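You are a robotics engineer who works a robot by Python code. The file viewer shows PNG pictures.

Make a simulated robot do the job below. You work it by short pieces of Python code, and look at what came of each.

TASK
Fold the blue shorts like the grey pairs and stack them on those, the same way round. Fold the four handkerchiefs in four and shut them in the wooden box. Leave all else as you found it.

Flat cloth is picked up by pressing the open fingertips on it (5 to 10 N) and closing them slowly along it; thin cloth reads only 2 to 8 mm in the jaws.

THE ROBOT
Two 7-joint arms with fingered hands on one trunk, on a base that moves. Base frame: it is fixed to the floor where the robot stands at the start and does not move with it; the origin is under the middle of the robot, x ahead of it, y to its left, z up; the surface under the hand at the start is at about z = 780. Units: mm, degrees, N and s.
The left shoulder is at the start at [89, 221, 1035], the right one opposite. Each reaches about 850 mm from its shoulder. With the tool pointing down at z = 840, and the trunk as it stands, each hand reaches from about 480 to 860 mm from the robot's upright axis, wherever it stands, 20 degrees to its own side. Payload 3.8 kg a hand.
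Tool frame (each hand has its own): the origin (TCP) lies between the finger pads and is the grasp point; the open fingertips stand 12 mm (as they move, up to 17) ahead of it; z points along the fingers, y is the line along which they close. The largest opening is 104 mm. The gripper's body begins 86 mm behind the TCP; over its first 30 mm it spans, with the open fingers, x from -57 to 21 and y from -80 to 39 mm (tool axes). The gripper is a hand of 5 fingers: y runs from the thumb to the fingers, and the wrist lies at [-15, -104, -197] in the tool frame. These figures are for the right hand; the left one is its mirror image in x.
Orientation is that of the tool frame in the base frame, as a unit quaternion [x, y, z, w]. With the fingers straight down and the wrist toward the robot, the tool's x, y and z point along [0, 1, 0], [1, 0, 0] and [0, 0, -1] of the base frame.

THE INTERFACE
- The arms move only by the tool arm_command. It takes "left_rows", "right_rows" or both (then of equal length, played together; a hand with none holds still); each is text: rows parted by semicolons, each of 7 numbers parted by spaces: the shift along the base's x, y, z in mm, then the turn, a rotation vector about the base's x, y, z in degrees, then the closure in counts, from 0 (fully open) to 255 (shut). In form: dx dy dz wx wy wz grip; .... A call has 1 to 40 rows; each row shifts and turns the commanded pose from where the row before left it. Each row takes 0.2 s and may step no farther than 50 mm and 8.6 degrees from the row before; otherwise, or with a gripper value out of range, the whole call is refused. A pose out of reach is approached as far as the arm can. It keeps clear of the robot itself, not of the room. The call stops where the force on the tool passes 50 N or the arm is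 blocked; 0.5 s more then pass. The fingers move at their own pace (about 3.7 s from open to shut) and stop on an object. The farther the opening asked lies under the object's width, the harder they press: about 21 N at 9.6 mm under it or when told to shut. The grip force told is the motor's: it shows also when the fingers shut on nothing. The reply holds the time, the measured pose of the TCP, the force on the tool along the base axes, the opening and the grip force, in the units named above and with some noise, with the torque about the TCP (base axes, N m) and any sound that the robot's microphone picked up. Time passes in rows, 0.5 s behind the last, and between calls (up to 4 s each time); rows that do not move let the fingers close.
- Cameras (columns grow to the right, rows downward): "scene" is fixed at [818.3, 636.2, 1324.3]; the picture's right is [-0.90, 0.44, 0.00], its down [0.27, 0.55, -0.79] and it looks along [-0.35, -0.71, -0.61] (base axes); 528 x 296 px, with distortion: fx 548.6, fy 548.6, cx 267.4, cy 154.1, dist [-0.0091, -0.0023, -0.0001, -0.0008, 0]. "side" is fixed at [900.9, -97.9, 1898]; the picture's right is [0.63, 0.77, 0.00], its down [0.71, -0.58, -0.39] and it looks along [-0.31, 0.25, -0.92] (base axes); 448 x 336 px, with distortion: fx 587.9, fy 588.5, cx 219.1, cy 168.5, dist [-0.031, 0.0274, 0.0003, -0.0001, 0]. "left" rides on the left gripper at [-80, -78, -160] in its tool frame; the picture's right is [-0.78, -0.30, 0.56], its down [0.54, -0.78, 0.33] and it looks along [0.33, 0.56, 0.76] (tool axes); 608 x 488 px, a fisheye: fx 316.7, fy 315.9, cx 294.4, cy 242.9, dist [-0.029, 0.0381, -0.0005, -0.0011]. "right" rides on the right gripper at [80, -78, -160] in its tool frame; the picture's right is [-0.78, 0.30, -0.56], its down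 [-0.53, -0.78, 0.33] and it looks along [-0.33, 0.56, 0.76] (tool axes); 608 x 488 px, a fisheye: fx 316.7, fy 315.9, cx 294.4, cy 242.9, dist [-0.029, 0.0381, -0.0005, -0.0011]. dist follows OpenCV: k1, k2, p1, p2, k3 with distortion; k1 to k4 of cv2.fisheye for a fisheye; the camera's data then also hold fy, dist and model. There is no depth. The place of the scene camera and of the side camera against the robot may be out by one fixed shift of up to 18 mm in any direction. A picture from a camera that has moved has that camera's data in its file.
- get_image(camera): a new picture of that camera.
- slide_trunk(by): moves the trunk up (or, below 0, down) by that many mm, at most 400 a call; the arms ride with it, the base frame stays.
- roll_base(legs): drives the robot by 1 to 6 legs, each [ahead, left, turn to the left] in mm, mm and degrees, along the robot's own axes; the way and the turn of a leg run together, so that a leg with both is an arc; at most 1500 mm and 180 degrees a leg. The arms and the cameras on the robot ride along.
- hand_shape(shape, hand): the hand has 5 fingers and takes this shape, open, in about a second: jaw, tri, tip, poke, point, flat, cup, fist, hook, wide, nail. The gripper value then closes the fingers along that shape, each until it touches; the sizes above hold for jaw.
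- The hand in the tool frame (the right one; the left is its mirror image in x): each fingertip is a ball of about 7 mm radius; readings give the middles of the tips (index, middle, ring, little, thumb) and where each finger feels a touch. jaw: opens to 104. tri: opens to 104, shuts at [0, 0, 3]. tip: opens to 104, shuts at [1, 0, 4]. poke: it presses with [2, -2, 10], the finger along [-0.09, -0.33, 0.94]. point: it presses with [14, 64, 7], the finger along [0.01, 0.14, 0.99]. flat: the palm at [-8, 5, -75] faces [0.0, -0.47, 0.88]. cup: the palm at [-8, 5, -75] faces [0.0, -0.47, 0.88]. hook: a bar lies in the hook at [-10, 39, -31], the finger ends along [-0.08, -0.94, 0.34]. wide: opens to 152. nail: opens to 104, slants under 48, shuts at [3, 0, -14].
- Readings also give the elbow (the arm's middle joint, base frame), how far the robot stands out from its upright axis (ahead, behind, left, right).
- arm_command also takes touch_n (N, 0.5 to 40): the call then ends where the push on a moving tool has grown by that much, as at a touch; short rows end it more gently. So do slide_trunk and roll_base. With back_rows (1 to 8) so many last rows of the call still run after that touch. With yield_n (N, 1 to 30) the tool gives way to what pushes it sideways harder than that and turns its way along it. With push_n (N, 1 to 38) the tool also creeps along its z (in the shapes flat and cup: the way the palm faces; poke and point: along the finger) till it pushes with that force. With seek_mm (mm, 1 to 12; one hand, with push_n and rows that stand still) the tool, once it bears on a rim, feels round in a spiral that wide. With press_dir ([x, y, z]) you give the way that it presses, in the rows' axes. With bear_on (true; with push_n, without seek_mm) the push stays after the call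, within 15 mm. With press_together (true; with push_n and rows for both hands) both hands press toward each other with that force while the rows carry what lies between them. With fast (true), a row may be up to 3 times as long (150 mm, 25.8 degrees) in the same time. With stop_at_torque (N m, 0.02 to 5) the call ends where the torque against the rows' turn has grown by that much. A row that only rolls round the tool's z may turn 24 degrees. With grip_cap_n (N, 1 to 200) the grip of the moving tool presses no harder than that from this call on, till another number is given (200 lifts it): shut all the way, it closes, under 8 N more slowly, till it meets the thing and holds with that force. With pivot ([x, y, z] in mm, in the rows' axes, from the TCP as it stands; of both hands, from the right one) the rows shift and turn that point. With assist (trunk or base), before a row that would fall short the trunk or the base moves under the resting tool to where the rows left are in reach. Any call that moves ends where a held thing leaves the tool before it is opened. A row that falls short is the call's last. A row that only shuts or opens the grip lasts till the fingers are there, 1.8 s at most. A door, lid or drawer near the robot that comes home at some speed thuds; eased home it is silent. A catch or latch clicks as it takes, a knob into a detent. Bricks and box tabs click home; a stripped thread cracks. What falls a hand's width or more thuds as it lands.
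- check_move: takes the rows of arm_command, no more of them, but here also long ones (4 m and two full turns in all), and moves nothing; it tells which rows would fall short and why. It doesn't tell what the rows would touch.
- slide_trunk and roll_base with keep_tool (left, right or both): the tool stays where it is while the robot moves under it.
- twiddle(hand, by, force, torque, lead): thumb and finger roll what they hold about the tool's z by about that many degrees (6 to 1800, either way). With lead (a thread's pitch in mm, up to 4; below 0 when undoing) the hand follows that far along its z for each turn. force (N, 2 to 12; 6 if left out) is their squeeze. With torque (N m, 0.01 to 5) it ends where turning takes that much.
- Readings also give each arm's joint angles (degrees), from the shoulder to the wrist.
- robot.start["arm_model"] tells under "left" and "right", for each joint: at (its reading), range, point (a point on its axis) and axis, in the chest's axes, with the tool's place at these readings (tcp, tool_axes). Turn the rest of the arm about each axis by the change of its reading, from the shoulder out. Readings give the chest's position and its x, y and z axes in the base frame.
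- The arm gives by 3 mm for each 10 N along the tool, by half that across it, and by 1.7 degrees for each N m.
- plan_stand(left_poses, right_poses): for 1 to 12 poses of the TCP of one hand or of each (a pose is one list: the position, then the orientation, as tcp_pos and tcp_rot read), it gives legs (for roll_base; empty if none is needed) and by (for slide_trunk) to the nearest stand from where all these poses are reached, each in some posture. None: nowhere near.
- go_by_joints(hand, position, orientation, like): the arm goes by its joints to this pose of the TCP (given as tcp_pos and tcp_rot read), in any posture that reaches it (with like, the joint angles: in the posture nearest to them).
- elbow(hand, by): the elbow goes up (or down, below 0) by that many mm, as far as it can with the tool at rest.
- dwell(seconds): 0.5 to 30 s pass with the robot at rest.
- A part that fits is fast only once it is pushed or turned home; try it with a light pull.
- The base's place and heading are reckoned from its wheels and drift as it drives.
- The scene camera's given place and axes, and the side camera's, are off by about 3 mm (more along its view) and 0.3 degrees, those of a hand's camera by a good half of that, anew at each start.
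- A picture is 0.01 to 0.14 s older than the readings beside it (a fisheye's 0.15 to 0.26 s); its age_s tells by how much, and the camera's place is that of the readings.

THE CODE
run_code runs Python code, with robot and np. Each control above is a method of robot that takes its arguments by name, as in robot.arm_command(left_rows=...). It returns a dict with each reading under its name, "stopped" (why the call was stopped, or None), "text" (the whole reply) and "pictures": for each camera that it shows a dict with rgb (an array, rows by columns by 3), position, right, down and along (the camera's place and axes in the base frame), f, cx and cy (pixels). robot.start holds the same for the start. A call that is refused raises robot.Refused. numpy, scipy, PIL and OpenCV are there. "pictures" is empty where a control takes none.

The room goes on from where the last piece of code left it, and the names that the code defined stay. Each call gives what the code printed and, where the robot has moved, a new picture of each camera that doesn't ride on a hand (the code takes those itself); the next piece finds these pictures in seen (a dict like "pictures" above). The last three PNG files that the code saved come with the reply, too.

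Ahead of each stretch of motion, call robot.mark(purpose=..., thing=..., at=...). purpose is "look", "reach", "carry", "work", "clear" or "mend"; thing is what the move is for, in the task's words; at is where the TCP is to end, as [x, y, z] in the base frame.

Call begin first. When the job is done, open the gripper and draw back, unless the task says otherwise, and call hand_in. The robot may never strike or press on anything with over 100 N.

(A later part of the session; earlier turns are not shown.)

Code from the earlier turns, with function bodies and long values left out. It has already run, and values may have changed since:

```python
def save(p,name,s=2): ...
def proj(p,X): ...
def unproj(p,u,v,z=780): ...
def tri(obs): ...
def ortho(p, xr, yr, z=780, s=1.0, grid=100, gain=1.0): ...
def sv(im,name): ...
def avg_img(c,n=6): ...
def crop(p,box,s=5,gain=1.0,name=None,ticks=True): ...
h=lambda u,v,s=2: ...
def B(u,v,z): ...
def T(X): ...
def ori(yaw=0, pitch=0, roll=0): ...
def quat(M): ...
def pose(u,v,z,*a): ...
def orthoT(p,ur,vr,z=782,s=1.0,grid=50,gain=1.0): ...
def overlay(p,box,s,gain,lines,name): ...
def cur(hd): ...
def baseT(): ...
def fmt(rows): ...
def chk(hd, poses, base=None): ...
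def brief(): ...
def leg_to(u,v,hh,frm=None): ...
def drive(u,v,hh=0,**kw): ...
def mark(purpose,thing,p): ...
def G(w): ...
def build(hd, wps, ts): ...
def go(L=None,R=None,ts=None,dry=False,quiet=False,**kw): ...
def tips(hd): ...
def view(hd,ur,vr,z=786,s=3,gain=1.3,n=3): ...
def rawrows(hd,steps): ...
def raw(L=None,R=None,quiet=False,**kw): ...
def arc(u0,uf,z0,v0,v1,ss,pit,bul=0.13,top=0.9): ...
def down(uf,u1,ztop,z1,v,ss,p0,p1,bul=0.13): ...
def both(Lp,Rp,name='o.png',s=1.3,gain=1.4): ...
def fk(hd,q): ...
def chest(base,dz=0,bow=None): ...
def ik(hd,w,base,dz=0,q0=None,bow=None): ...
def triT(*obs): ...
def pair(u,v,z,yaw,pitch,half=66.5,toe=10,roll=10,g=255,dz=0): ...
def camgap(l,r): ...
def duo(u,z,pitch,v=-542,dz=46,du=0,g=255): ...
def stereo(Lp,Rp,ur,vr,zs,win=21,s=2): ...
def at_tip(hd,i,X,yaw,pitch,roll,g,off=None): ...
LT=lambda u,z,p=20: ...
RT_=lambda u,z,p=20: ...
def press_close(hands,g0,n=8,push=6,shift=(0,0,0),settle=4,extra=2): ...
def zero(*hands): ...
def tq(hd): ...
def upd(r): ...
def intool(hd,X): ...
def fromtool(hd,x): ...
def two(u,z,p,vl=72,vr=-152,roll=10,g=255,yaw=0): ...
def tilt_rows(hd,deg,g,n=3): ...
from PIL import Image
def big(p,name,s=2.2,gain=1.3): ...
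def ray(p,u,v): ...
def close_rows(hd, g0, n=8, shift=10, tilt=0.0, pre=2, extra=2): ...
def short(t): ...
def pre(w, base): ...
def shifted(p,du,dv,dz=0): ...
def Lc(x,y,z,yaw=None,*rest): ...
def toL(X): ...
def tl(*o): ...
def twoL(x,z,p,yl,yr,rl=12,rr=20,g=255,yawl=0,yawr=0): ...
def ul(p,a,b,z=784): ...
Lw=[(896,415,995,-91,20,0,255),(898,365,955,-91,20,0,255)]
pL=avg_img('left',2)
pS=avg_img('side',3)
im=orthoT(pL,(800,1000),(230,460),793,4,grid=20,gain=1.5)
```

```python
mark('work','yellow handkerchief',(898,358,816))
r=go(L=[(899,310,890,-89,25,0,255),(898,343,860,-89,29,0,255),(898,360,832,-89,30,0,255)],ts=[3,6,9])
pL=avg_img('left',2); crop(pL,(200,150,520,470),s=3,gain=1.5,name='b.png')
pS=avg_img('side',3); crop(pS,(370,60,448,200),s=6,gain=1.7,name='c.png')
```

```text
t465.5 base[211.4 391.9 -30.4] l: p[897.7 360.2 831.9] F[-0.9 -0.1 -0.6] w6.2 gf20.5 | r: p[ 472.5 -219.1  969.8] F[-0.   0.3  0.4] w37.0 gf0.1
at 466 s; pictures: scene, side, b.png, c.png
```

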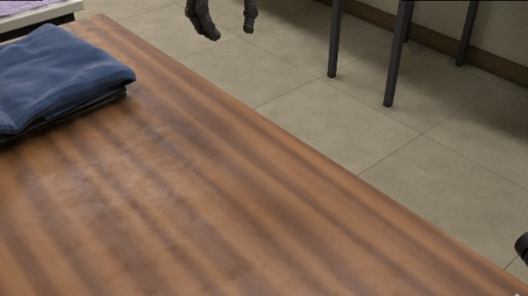

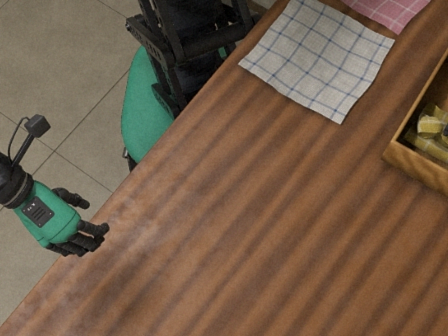

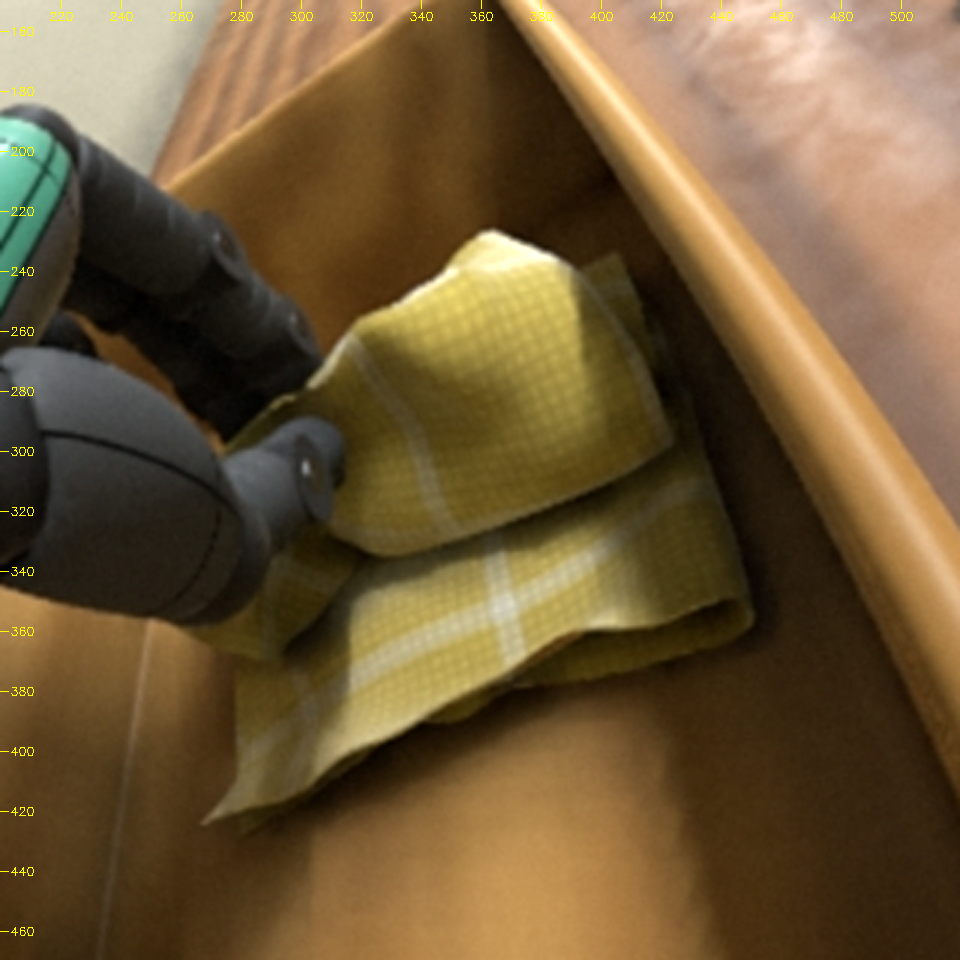

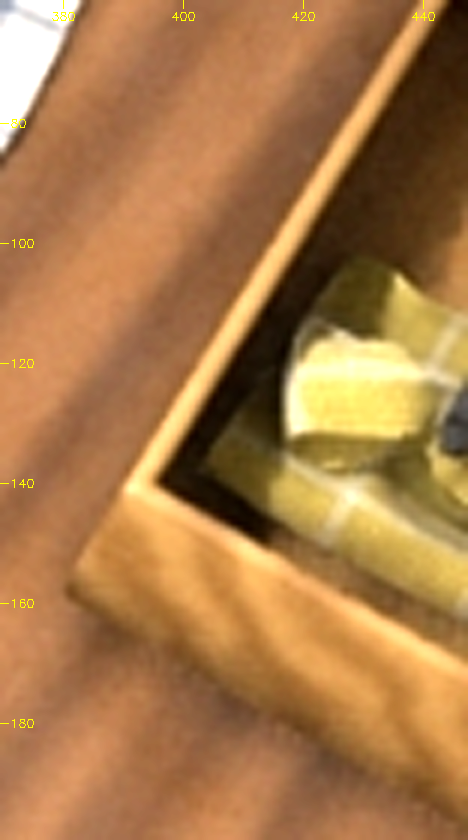

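```python
pSs=shifted(pS,-12,-32)
print('fold near corner',triT((pL,406,234),(pSs,404,138)))
print('bulge near',triT((pL,422,297),(pSs,422,113)))
print('shoulder',triT((pL,364,227),(pSs,418,134)),triT((pL,385,238),(pSs,417,124)))
print('bottom end near',triT((pL,451,357),(pSs,429,102)),'far',T(unproj(pL,281,428,792)).round(0))
big(pL,'a.png',2,1.4)
```

```text
fold near corner (array([826.5, 310. , 800.5]), array([1.8, 1.8]))
bulge near (array([831.1, 380.7, 807. ]), array([0.5, 0.5]))
shoulder (array([846.4, 317.6, 829. ]), array([0.9, 0.9])) (array([835. , 338.9, 826. ]), array([0.4, 0.4]))
bottom end near (array([830.1, 419.1, 798.5]), array([0.1, 0.1])) far [943. 417. 792.]
at 466 s; pictures: a.png
```

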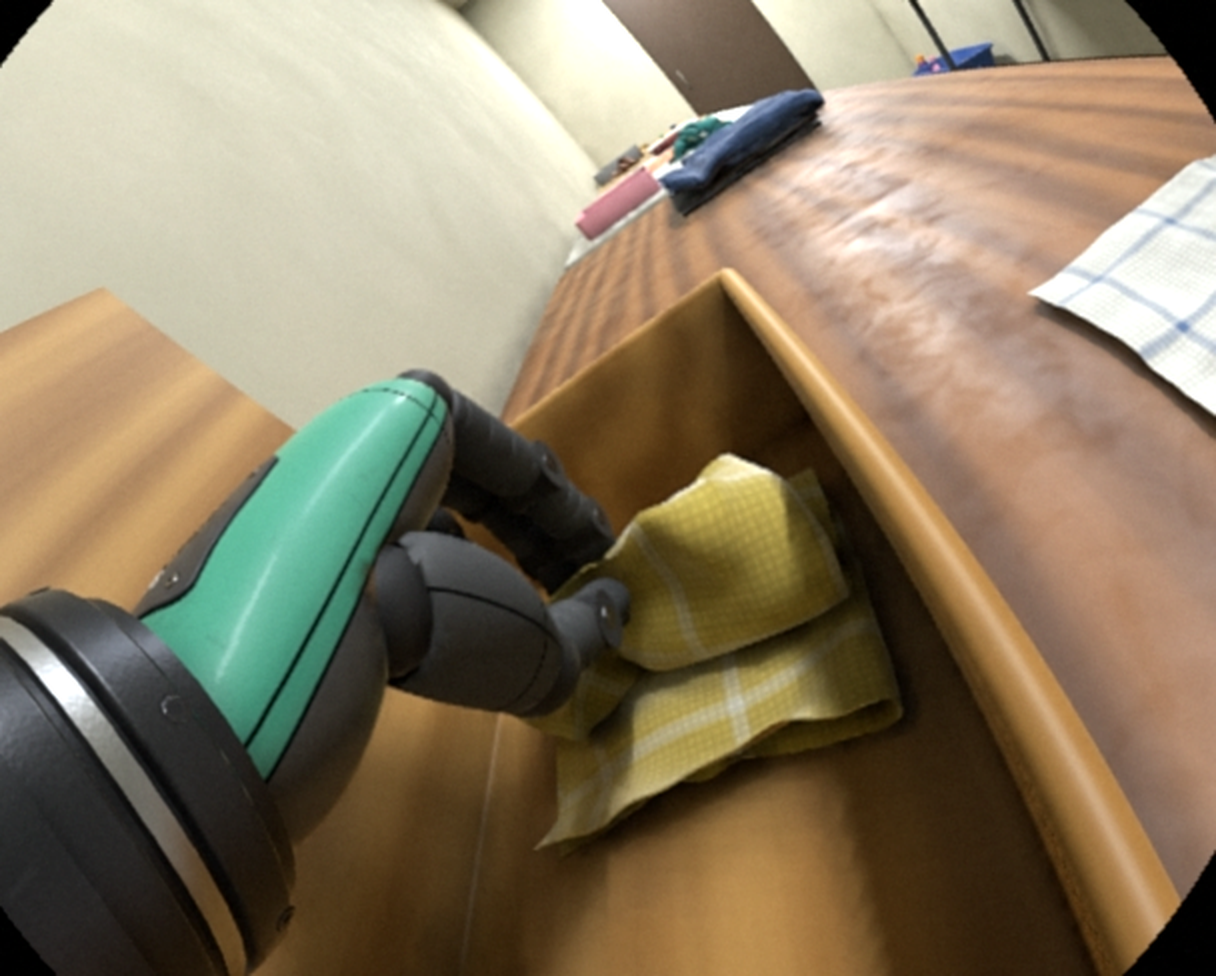

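```python
Lw=[(898,362,890,-90,24,0,255),(898,415,970,-91,20,0,255),(900,468,1020,-92,18,0,255),(901,452,992,-92,18,0,255),(902,392,955,-92,18,0,255),(903,342,915,-92,18,0,255),(903,305,873,-92,20,0,255),(903,291,848,-92,22,0,255)]
mark('mend','yellow handkerchief',Lw[-1][:3])
r=go(L=Lw,ts=[3,8,14,19,24,28,32,35])
pL=avg_img('left',2); crop(pL,(220,170,540,490),s=3,gain=1.4,name='b.png')
pS=avg_img('side',3); crop(pS,(370,60,448,200),s=6,gain=1.6,name='c.png')
im=orthoT(pL,(800,1000),(230,480),793,4,grid=20,gain=1.5); Image.fromarray(im).save('a.png')
```

```text
t472.9 base[211.4 391.9 -30.4] l: p[903.  290.7 847.9] F[-0.7 -0.  -0.2] w6.2 gf20.6 | r: p[ 472.6 -219.2  969.7] F[-0.   0.3  0.4] w37.0 gf0.1
at 473 s; pictures: scene, side, b.png, c.png, a.png
```

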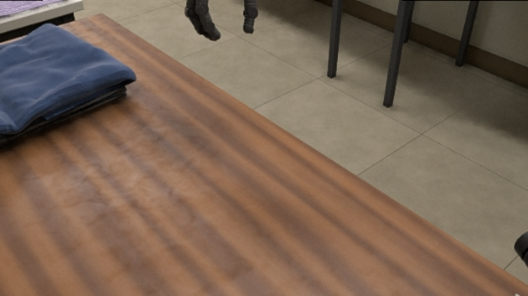

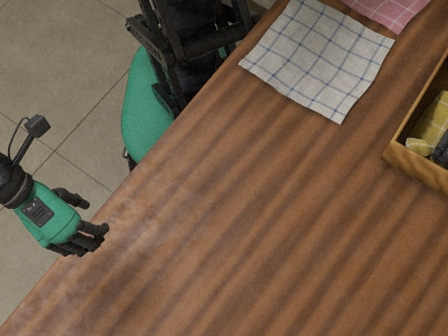

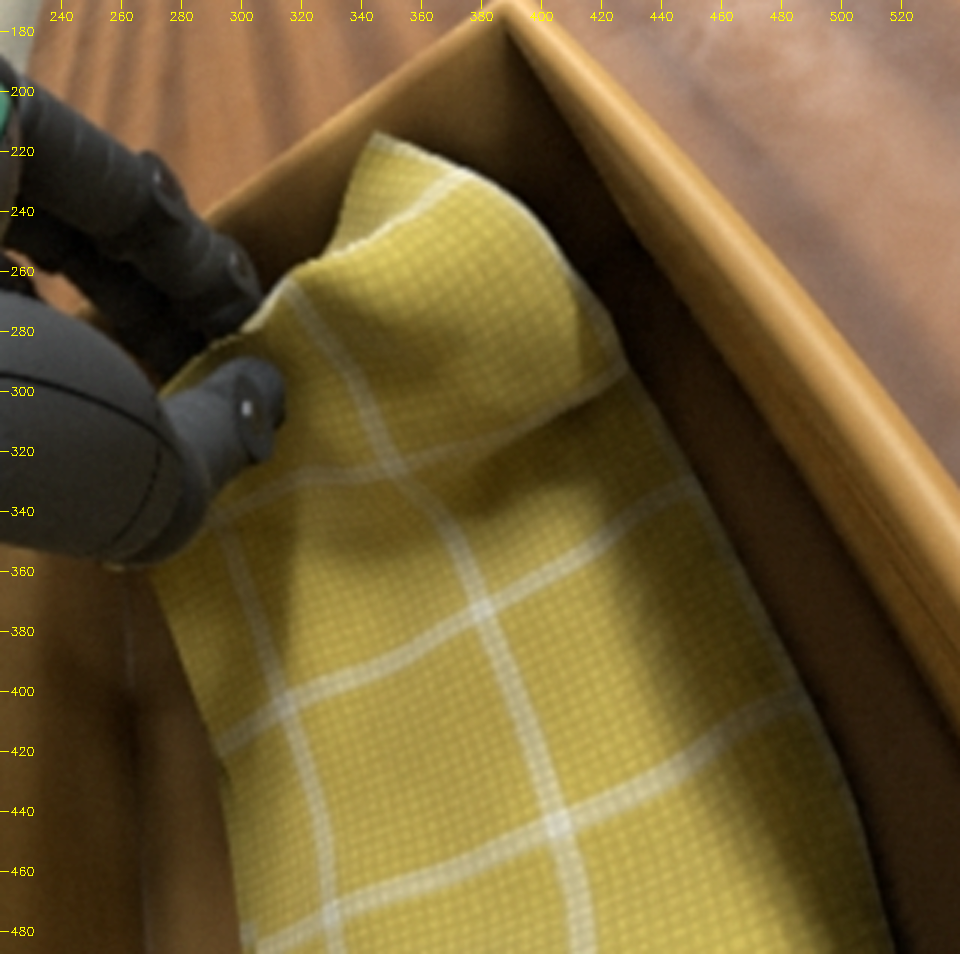

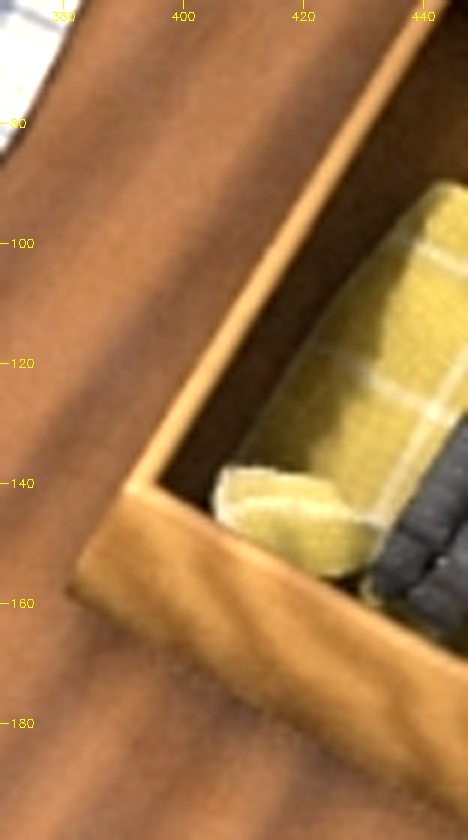

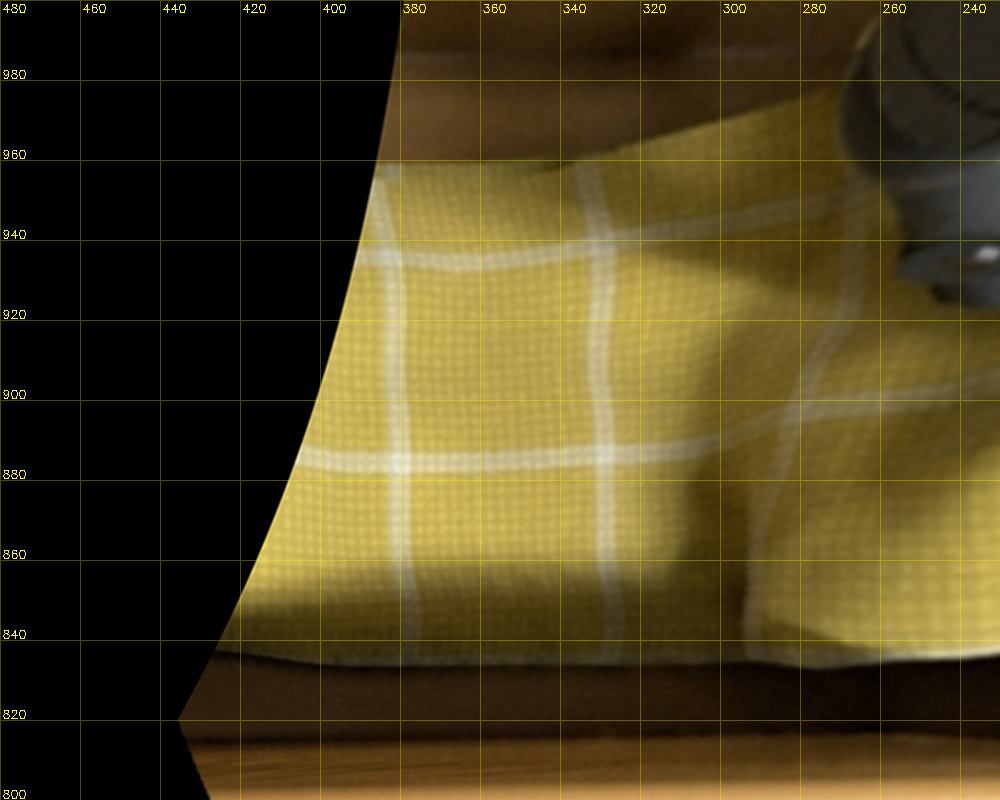

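```python
mark('work','yellow handkerchief',(903,402,824))
r=go(L=[(903,306,876,-95,22,0,255),(903,338,884,-99,22,0,255),(903,374,870,-102,23,0,255),(903,398,846,-102,24,0,255),(903,404,826,-102,24,0,255)],ts=[3,6,9,12,14])
pL=avg_img('left',2); crop(pL,(200,150,520,470),s=3,gain=1.5,name='b.png')
pS=avg_img('side',3); crop(pS,(370,60,448,200),s=6,gain=1.7,name='c.png')
```

```text
t476.2 base[211.4 391.9 -30.4] l: p[903.3 404.1 826.1] F[-1.1 -0.2 -0.7] w6.2 gf20.5 | r: p[ 472.7 -219.   969.8] F[0.  0.4 0.4] w37.0 gf0.0
at 476 s; pictures: scene, side, b.png, c.png
```

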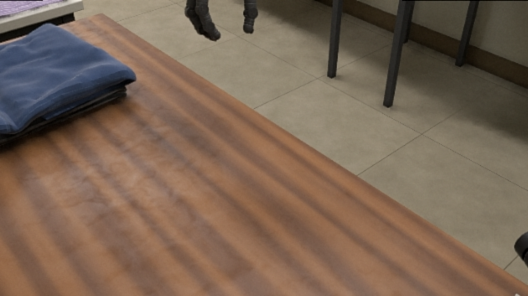

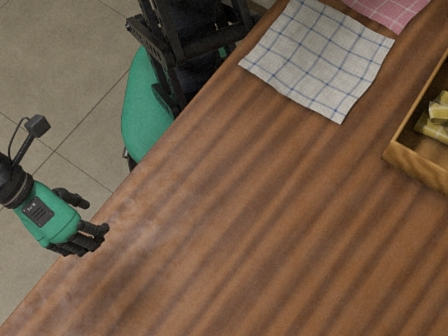

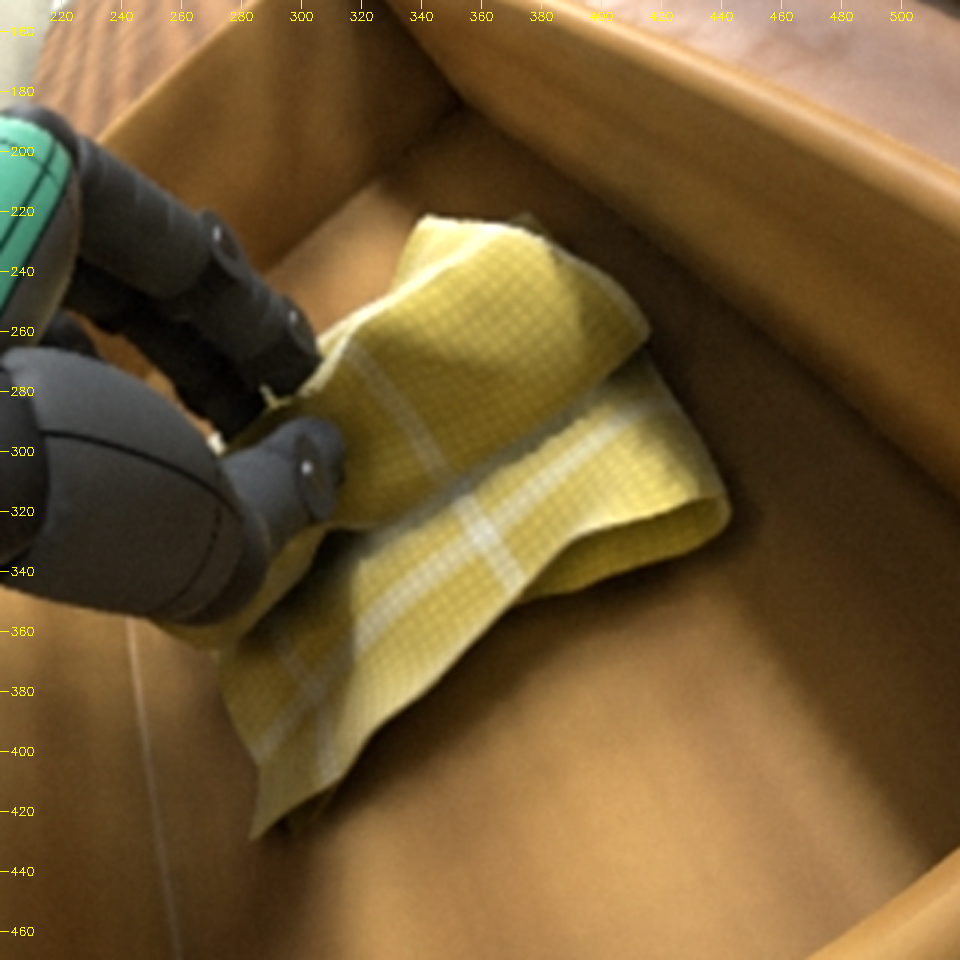

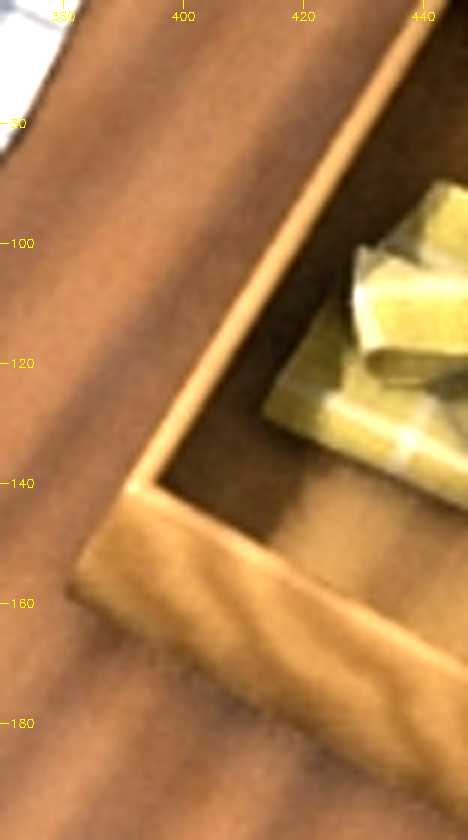

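```python
mark('work','yellow handkerchief',(890,452,818))
r=go(L=[(903,406,826,-102,22,0,G(14)),(899,424,821,-100,12,0,G(22)),(893,452,817,-97,4,0,G(22)),(890,456,860,-95,4,0,G(24))],ts=[4,7,12,16])
pL=avg_img('left',2); crop(pL,(200,130,520,450),s=3,gain=1.5,name='b.png')
pS=avg_img('side',3); crop(pS,(370,60,448,200),s=6,gain=1.7,name='c.png')
```

```text
t479.9 base[211.4 391.9 -30.4] l: p[889.2 456.3 861. ] F[-0.1 -0.2  0.1] w22.4 gf0.1 | r: p[ 472.4 -219.1  969.8] F[-0.   0.3  0.3] w37.0 gf0.0
at 480 s; pictures: scene, side, b.png, c.png
```

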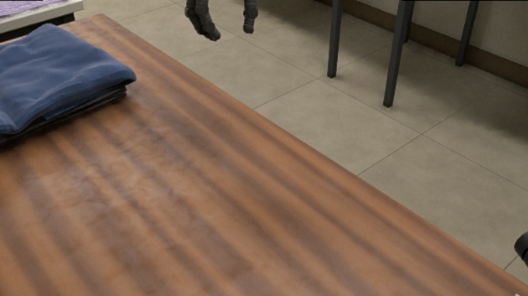

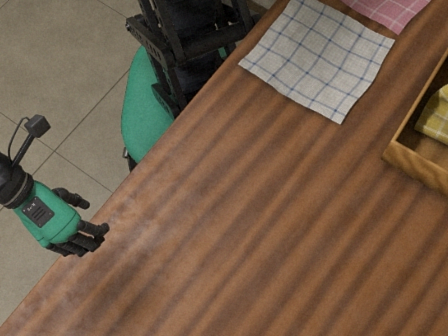

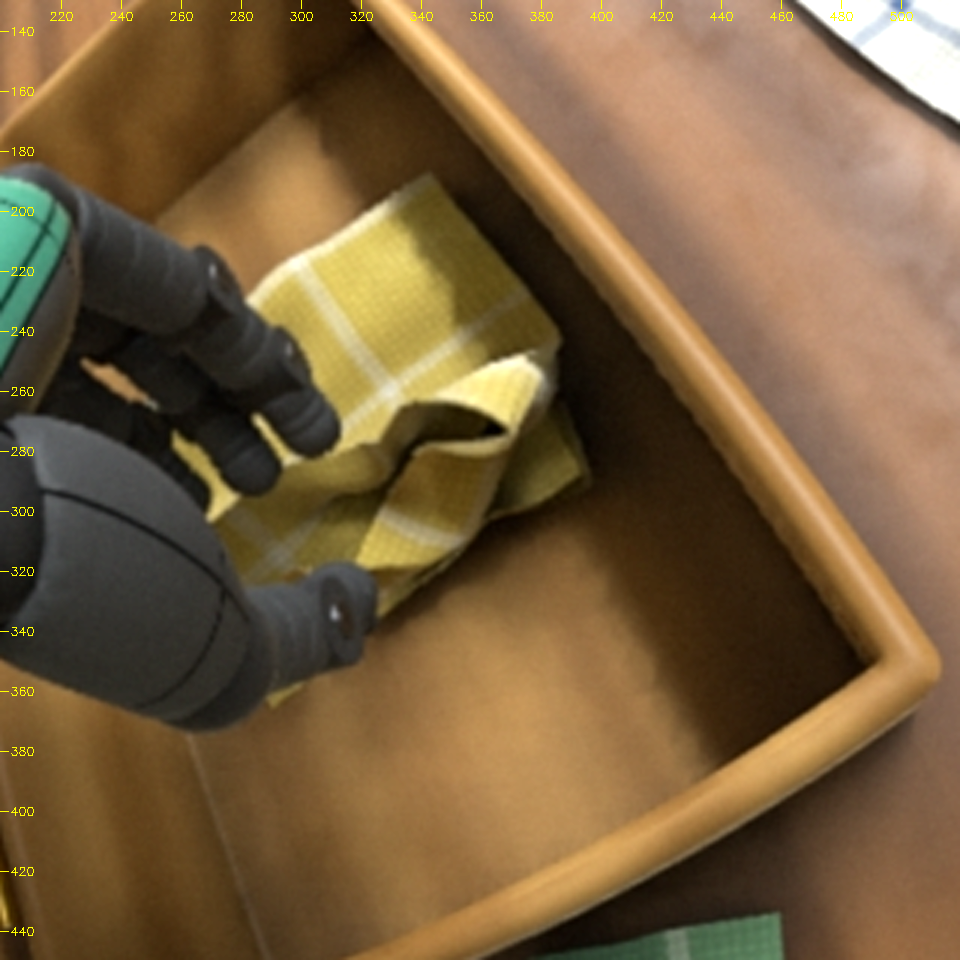

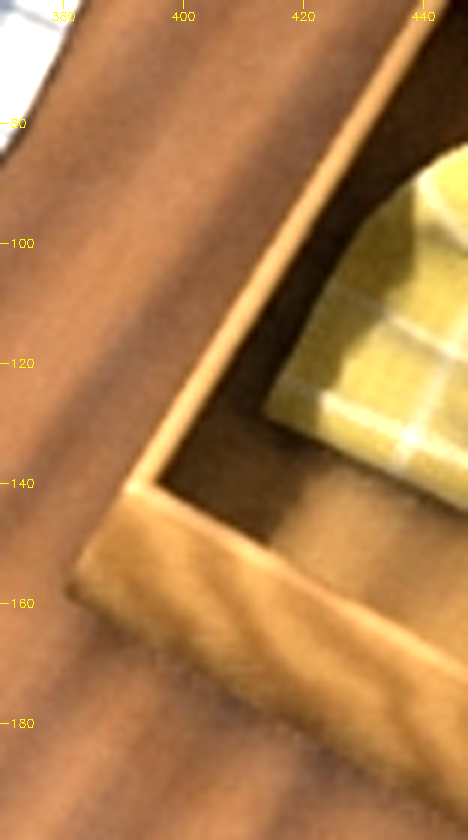

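```python
pL0=pL
mark('clear','yellow handkerchief',(905,405,935))
r=go(L=[(905,405,935,-92,4,0,G(24))],ts=[6])
pL=avg_img('left',4); crop(pL,(250,220,500,460),s=4,gain=1.6,name='b.png')
im=orthoT(pL,(800,1000),(300,520),800,4,grid=20,gain=1.6); Image.fromarray(im).save('a.png')
```

```text
t482.0 base[211.4 391.9 -30.4] l: p[905.4 404.4 934.6] F[-0.1 -0.6  0.2] w22.4 gf0.1 | r: p[ 472.5 -219.1  969.8] F[0.  0.5 0.3] w37.0 gf0.1
at 482 s; pictures: scene, side, b.png, a.png
```

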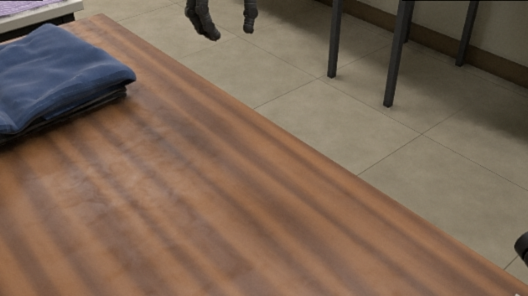

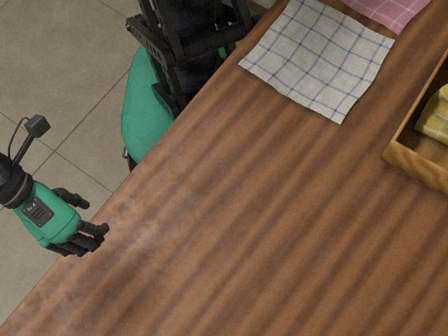

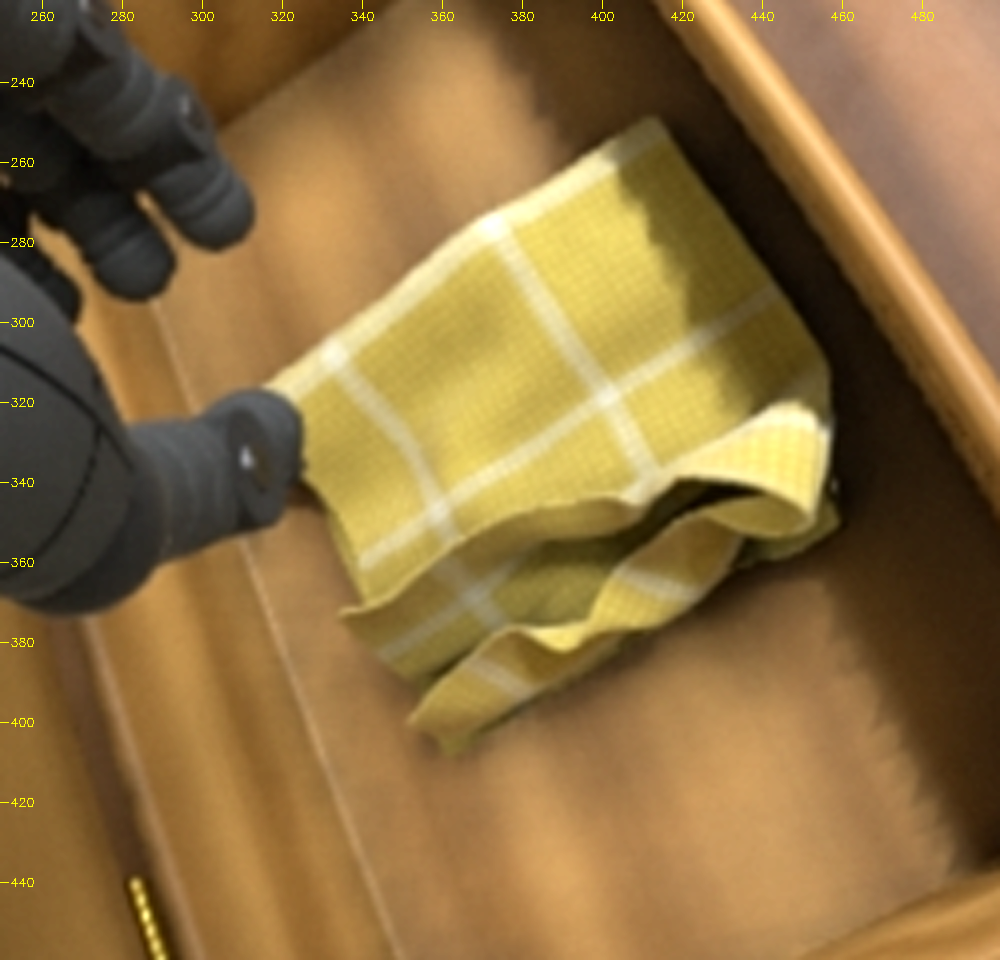

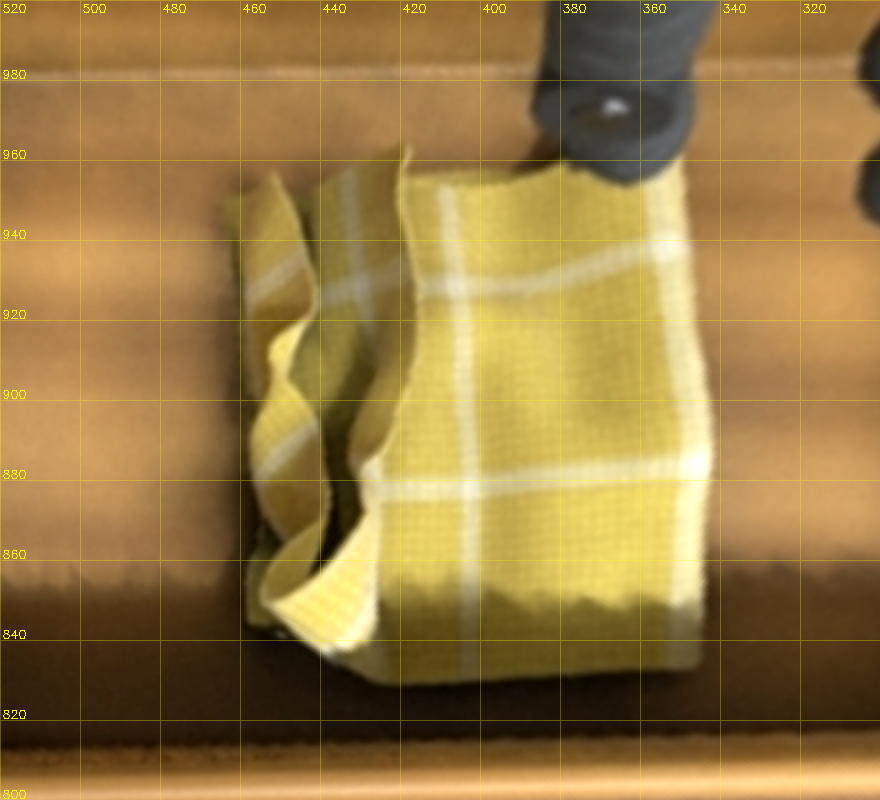

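```python
mark('work','yellow handkerchief',(903,452,806))
r=go(L=[(905,398,850,-90,-4,0,G(12)),(905,402,814,-90,-4,0,G(10)),(903,432,811,-90,-3,0,G(10)),(902,454,810,-90,-2,0,G(10))],ts=[4,7,11,14])
zero('left')
r=raw(L=[(0,0,0,G(10))]*8,push_n=5,press_dir=[0,0,-1]); print(tq('left'))
mark('clear','yellow handkerchief',(900,420,935))
r=go(L=[(902,455,850,-90,0,0,G(14)),(900,420,935,-90,2,0,G(24))],ts=[3,8])
pL=avg_img('left',4); crop(pL,(250,200,500,440),s=4,gain=1.6,name='b.png')
im=orthoT(pL,(800,1000),(300,520),800,4,grid=20,gain=1.6); Image.fromarray(im).save('a.png')
```

```text
t485.2 base[211.4 391.9 -30.4] l: p[901.9 454.6 810.1] F[ 0.2 -0.4 -0.1] w10.8 gf0.1 | r: p[ 472.6 -219.   969.8] F[0.  0.4 0.4] w37.0 gf0.0  
t487.2 base[211.4 391.9 -30.4] l: p[902.  453.4 801.7] F[-0.7  0.3  5.6] w11.1 gf0.1 | r: p[ 472.1 -219.1  969.8] F[0.1 0.5 0.4] w37.0 gf0.1  
Fz=-5.7 Fy=-0.9 bears at y=2 x=11 touch=None
t489.3 base[211.4 391.9 -30.4] l: p[899.7 420.8 932.8] F[ 0.1 -0.3  0.3] w23.5 gf0.1 | r: p[ 472.5 -219.2  969.7] F[0.1 0.3 0.2] w37.0 gf0.2
at 489 s; pictures: scene, side, b.png, a.png
```

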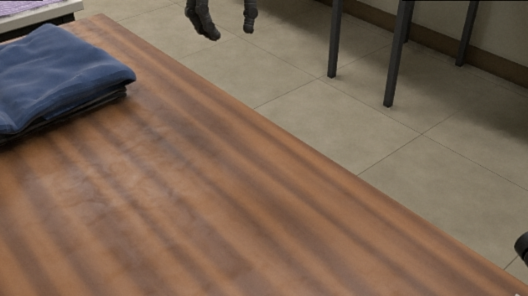

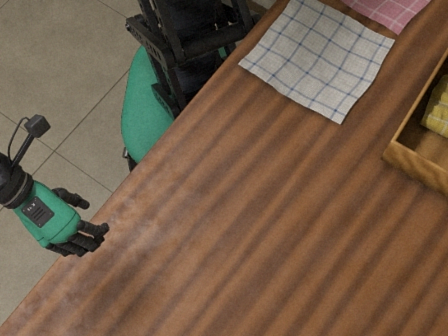

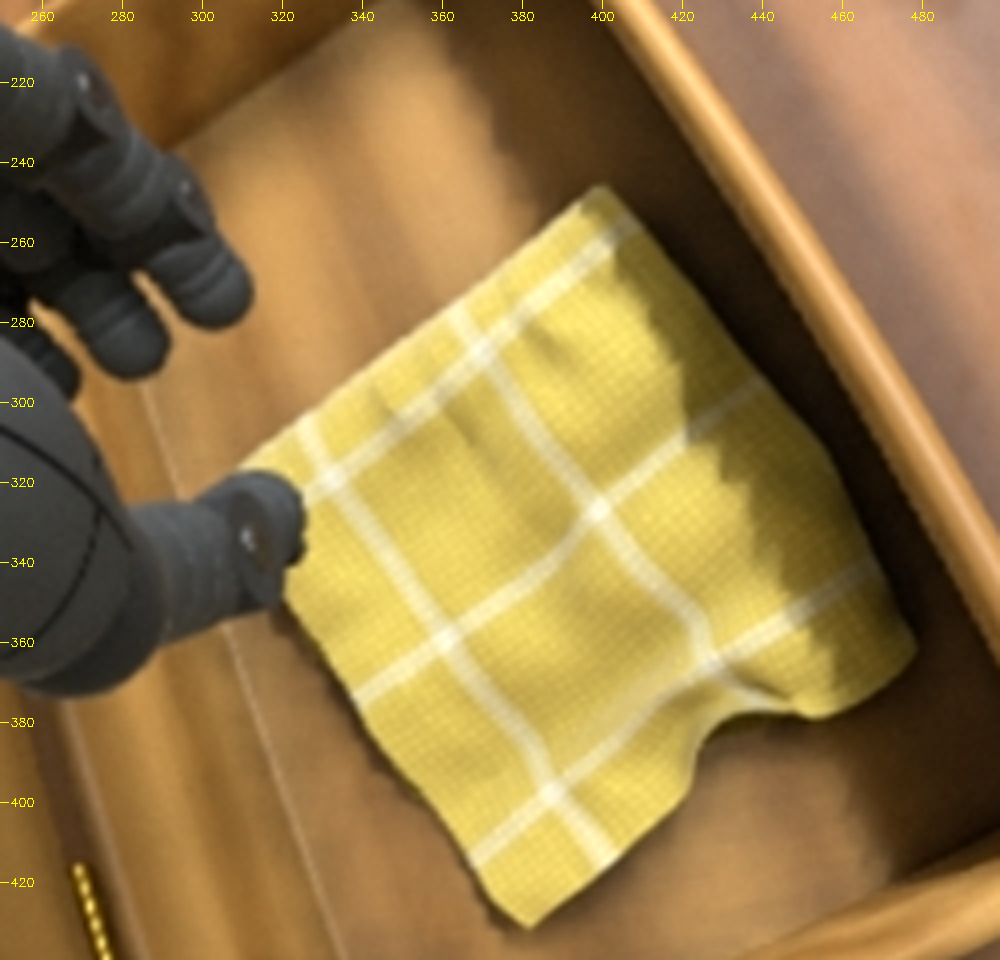

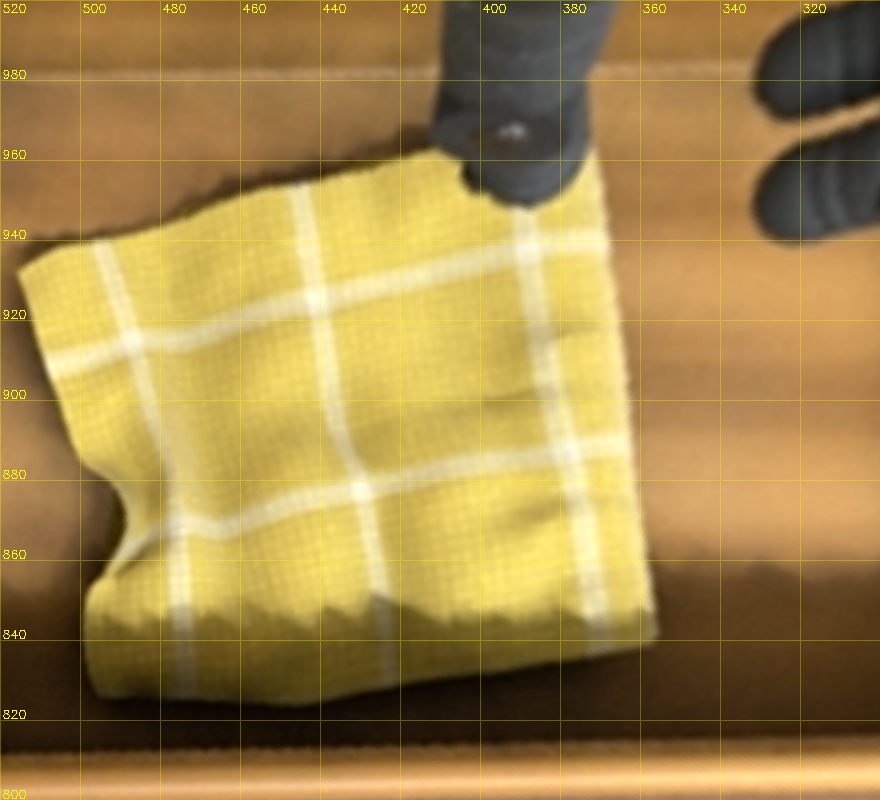

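```python
mark('mend','yellow handkerchief',(905,385,810))
zero('left')
r=go(L=[(903,412,850,-86,-15,0,G(24)),(903,410,809.5,-86,-15,0,G(24)),(904,392,809.5,-86,-15,0,G(24))],ts=[5,10,15]); print(tips('left'))
pL=avg_img('left',4)
im=orthoT(pL,(800,1000),(300,520),797,4,grid=20,gain=1.6); Image.fromarray(im).save('a.png')
```

```text
t492.8 base[211.4 391.9 -30.4] l: p[904.4 392.3 809.1] F[ 0.3 -0.4 -0.1] w23.5 gf0.2 | r: p[ 472.5 -219.1  969.8] F[-0.1  0.4  0.3] w37.0 gf0.0  
[[899.6 374.6 801.2]
 [916.3 375.4 800.1]
 [933.7 375.1 802.5]
 [949.  371.2 815.1]
 [902.5 413.  810.7]]
at 493 s; pictures: scene, side, a.png
```

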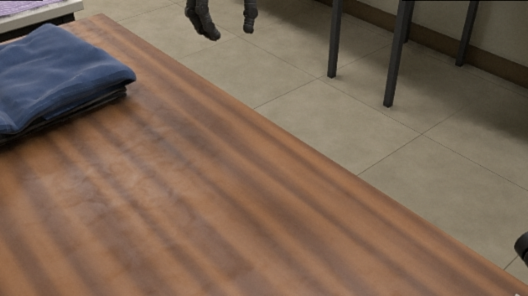

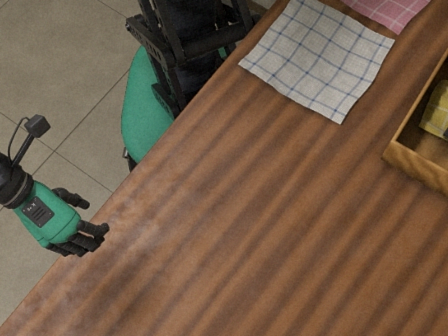

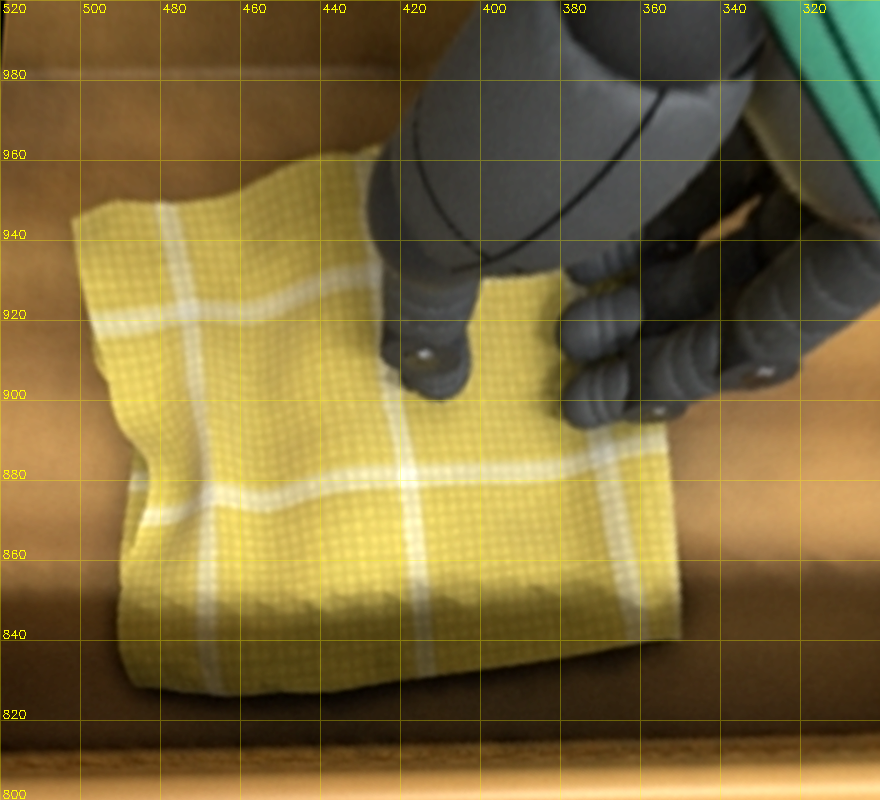

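```python
r=go(L=[(905,370,809,-86,-15,0,G(24))],ts=[6])
mark('clear','yellow handkerchief',(895,410,935))
r=go(L=[(905,372,850,-87,-12,0,G(26)),(895,410,935,-88,0,0,G(37))],ts=[4,9])
pL=avg_img('left',4); crop(pL,(250,200,500,440),s=4,gain=1.6,name='b.png')
im=orthoT(pL,(800,1000),(300,520),796,4,grid=20,gain=1.6); Image.fromarray(im).save('a.png')
```

```text
t494.4 base[211.4 391.9 -30.4] l: p[904.5 369.3 810. ] F[ 0.4 -0.5  0.1] w23.5 gf0.0 | r: p[ 472.5 -219.2  969.8] F[-0.3  0.2  0.4] w37.0 gf0.0  
t496.6 base[211.4 391.9 -30.4] l: p[894.7 410.8 935.1] F[-0.1 -0.6  0. ] w36.7 gf0.1 | r: p[ 472.4 -218.9  969.9] F[-0.1  0.2  0.4] w37.0 gf0.0
at 497 s; pictures: scene, side, b.png, a.png
```

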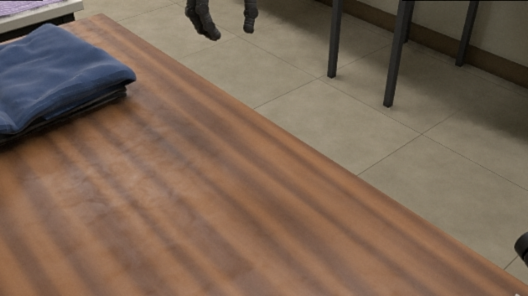

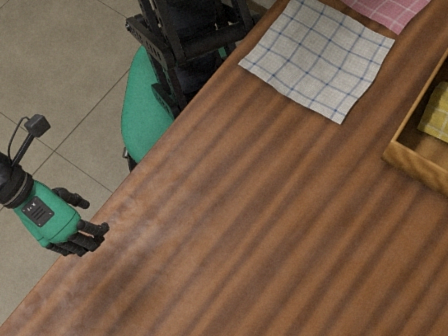

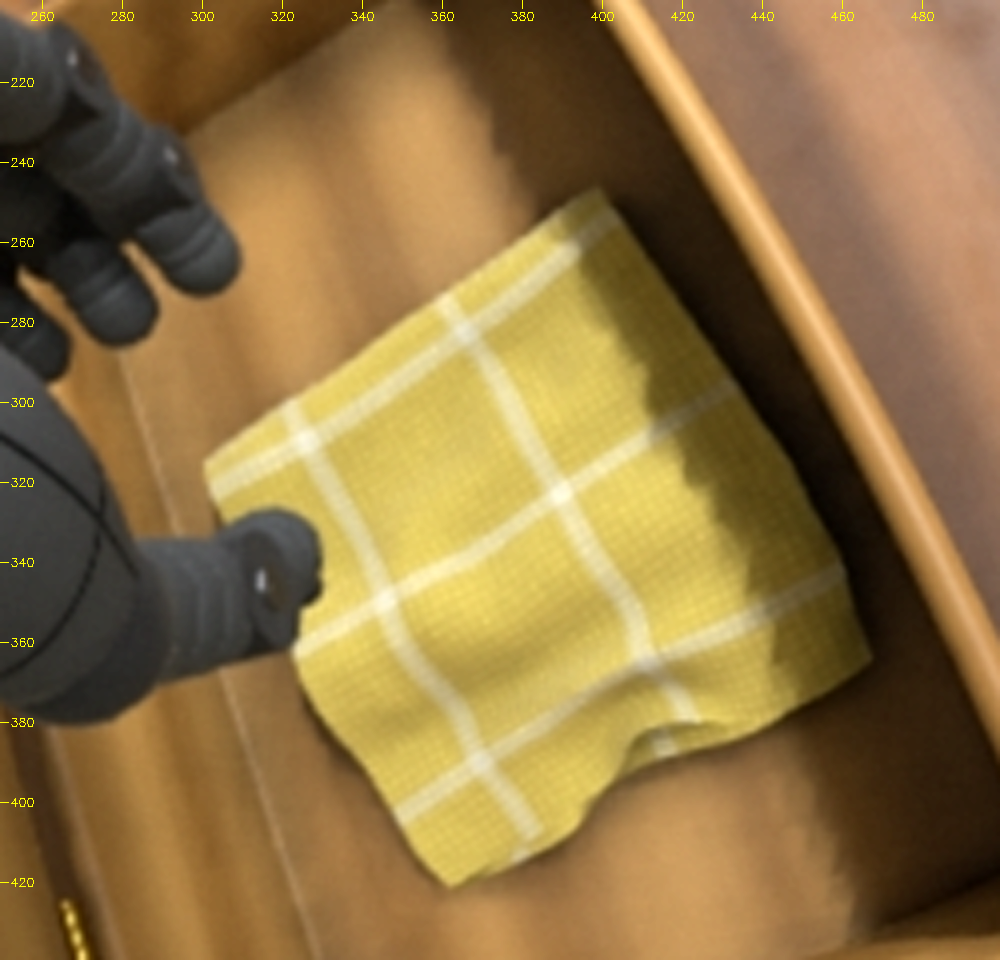

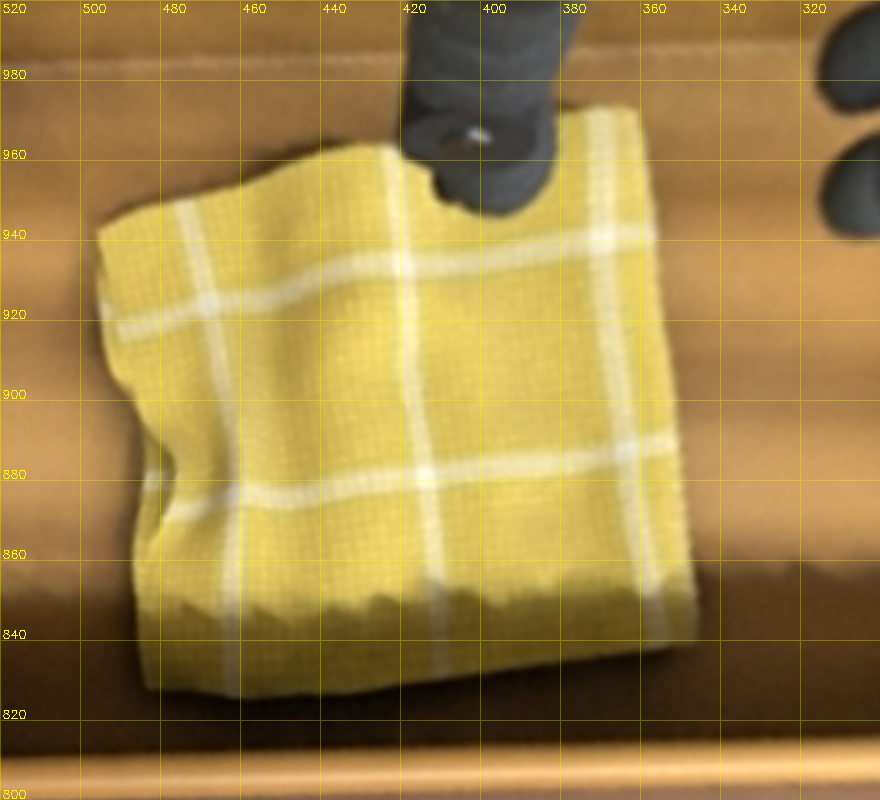

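```python
BW=(-10,398,0)
tl_=(665,505,930,0,0,-8,G(28)); tr_=(672,290,930,0,0,8,G(28))
Lw=[(885,300,975,-65,0,-4,G(30)),pre(tl_,BW)]; Rw=[(600,-160,965,-25,0,16,G(30)),pre(tr_,BW)]
print(np.round(Lw[1]),np.round(Rw[1]),camgap(tl_,tr_))
print(short(chk('left',[(672,508,793,0,0,0),(570,508,880,0,10,0),(478,508,803,0,26,0)],BW)))
print(short(chk('right',[(679,288,793,0,0,0),(570,288,880,0,10,0),(478,288,803,0,26,0)],BW)))
mark('reach','white handkerchief',tl_[:3])
r=go(L=Lw,R=Rw,ts=[6,14])
r=drive(*BW)
pL=avg_img('left',3); pR=avg_img('right',3); pS=avg_img('side',3)
big(pL,'a.png',1.7,1.1); big(pR,'b.png',1.7,1.1)
```

```text
[848. 143. 930. -30.   0.  -8. 186.] [745. -46. 930. -30.   0.   8. 186.] 101.33456380141558
every row is in reach
every row is in reach
t500.6 base[211.4 391.9 -30.4] l: p[848.6 143.4 929. ] F[-0.3 -0.3 -0.1] w30.5 gf0.1 | r: p[745.3 -46.4 930. ] F[0.1 0.4 0.4] w29.7 gf0.0  
t503.1 base[ -8.9 402.2  -1.1] l: p[668.  495.7 928.3] F[-0.3  0.3 -0.1] w30.5 gf0.1 | r: p[671.5 279.6 929.4] F[-0.   0.3  0.5] w29.7 gf0.0
at 503 s; pictures: scene, side, a.png, b.png
```

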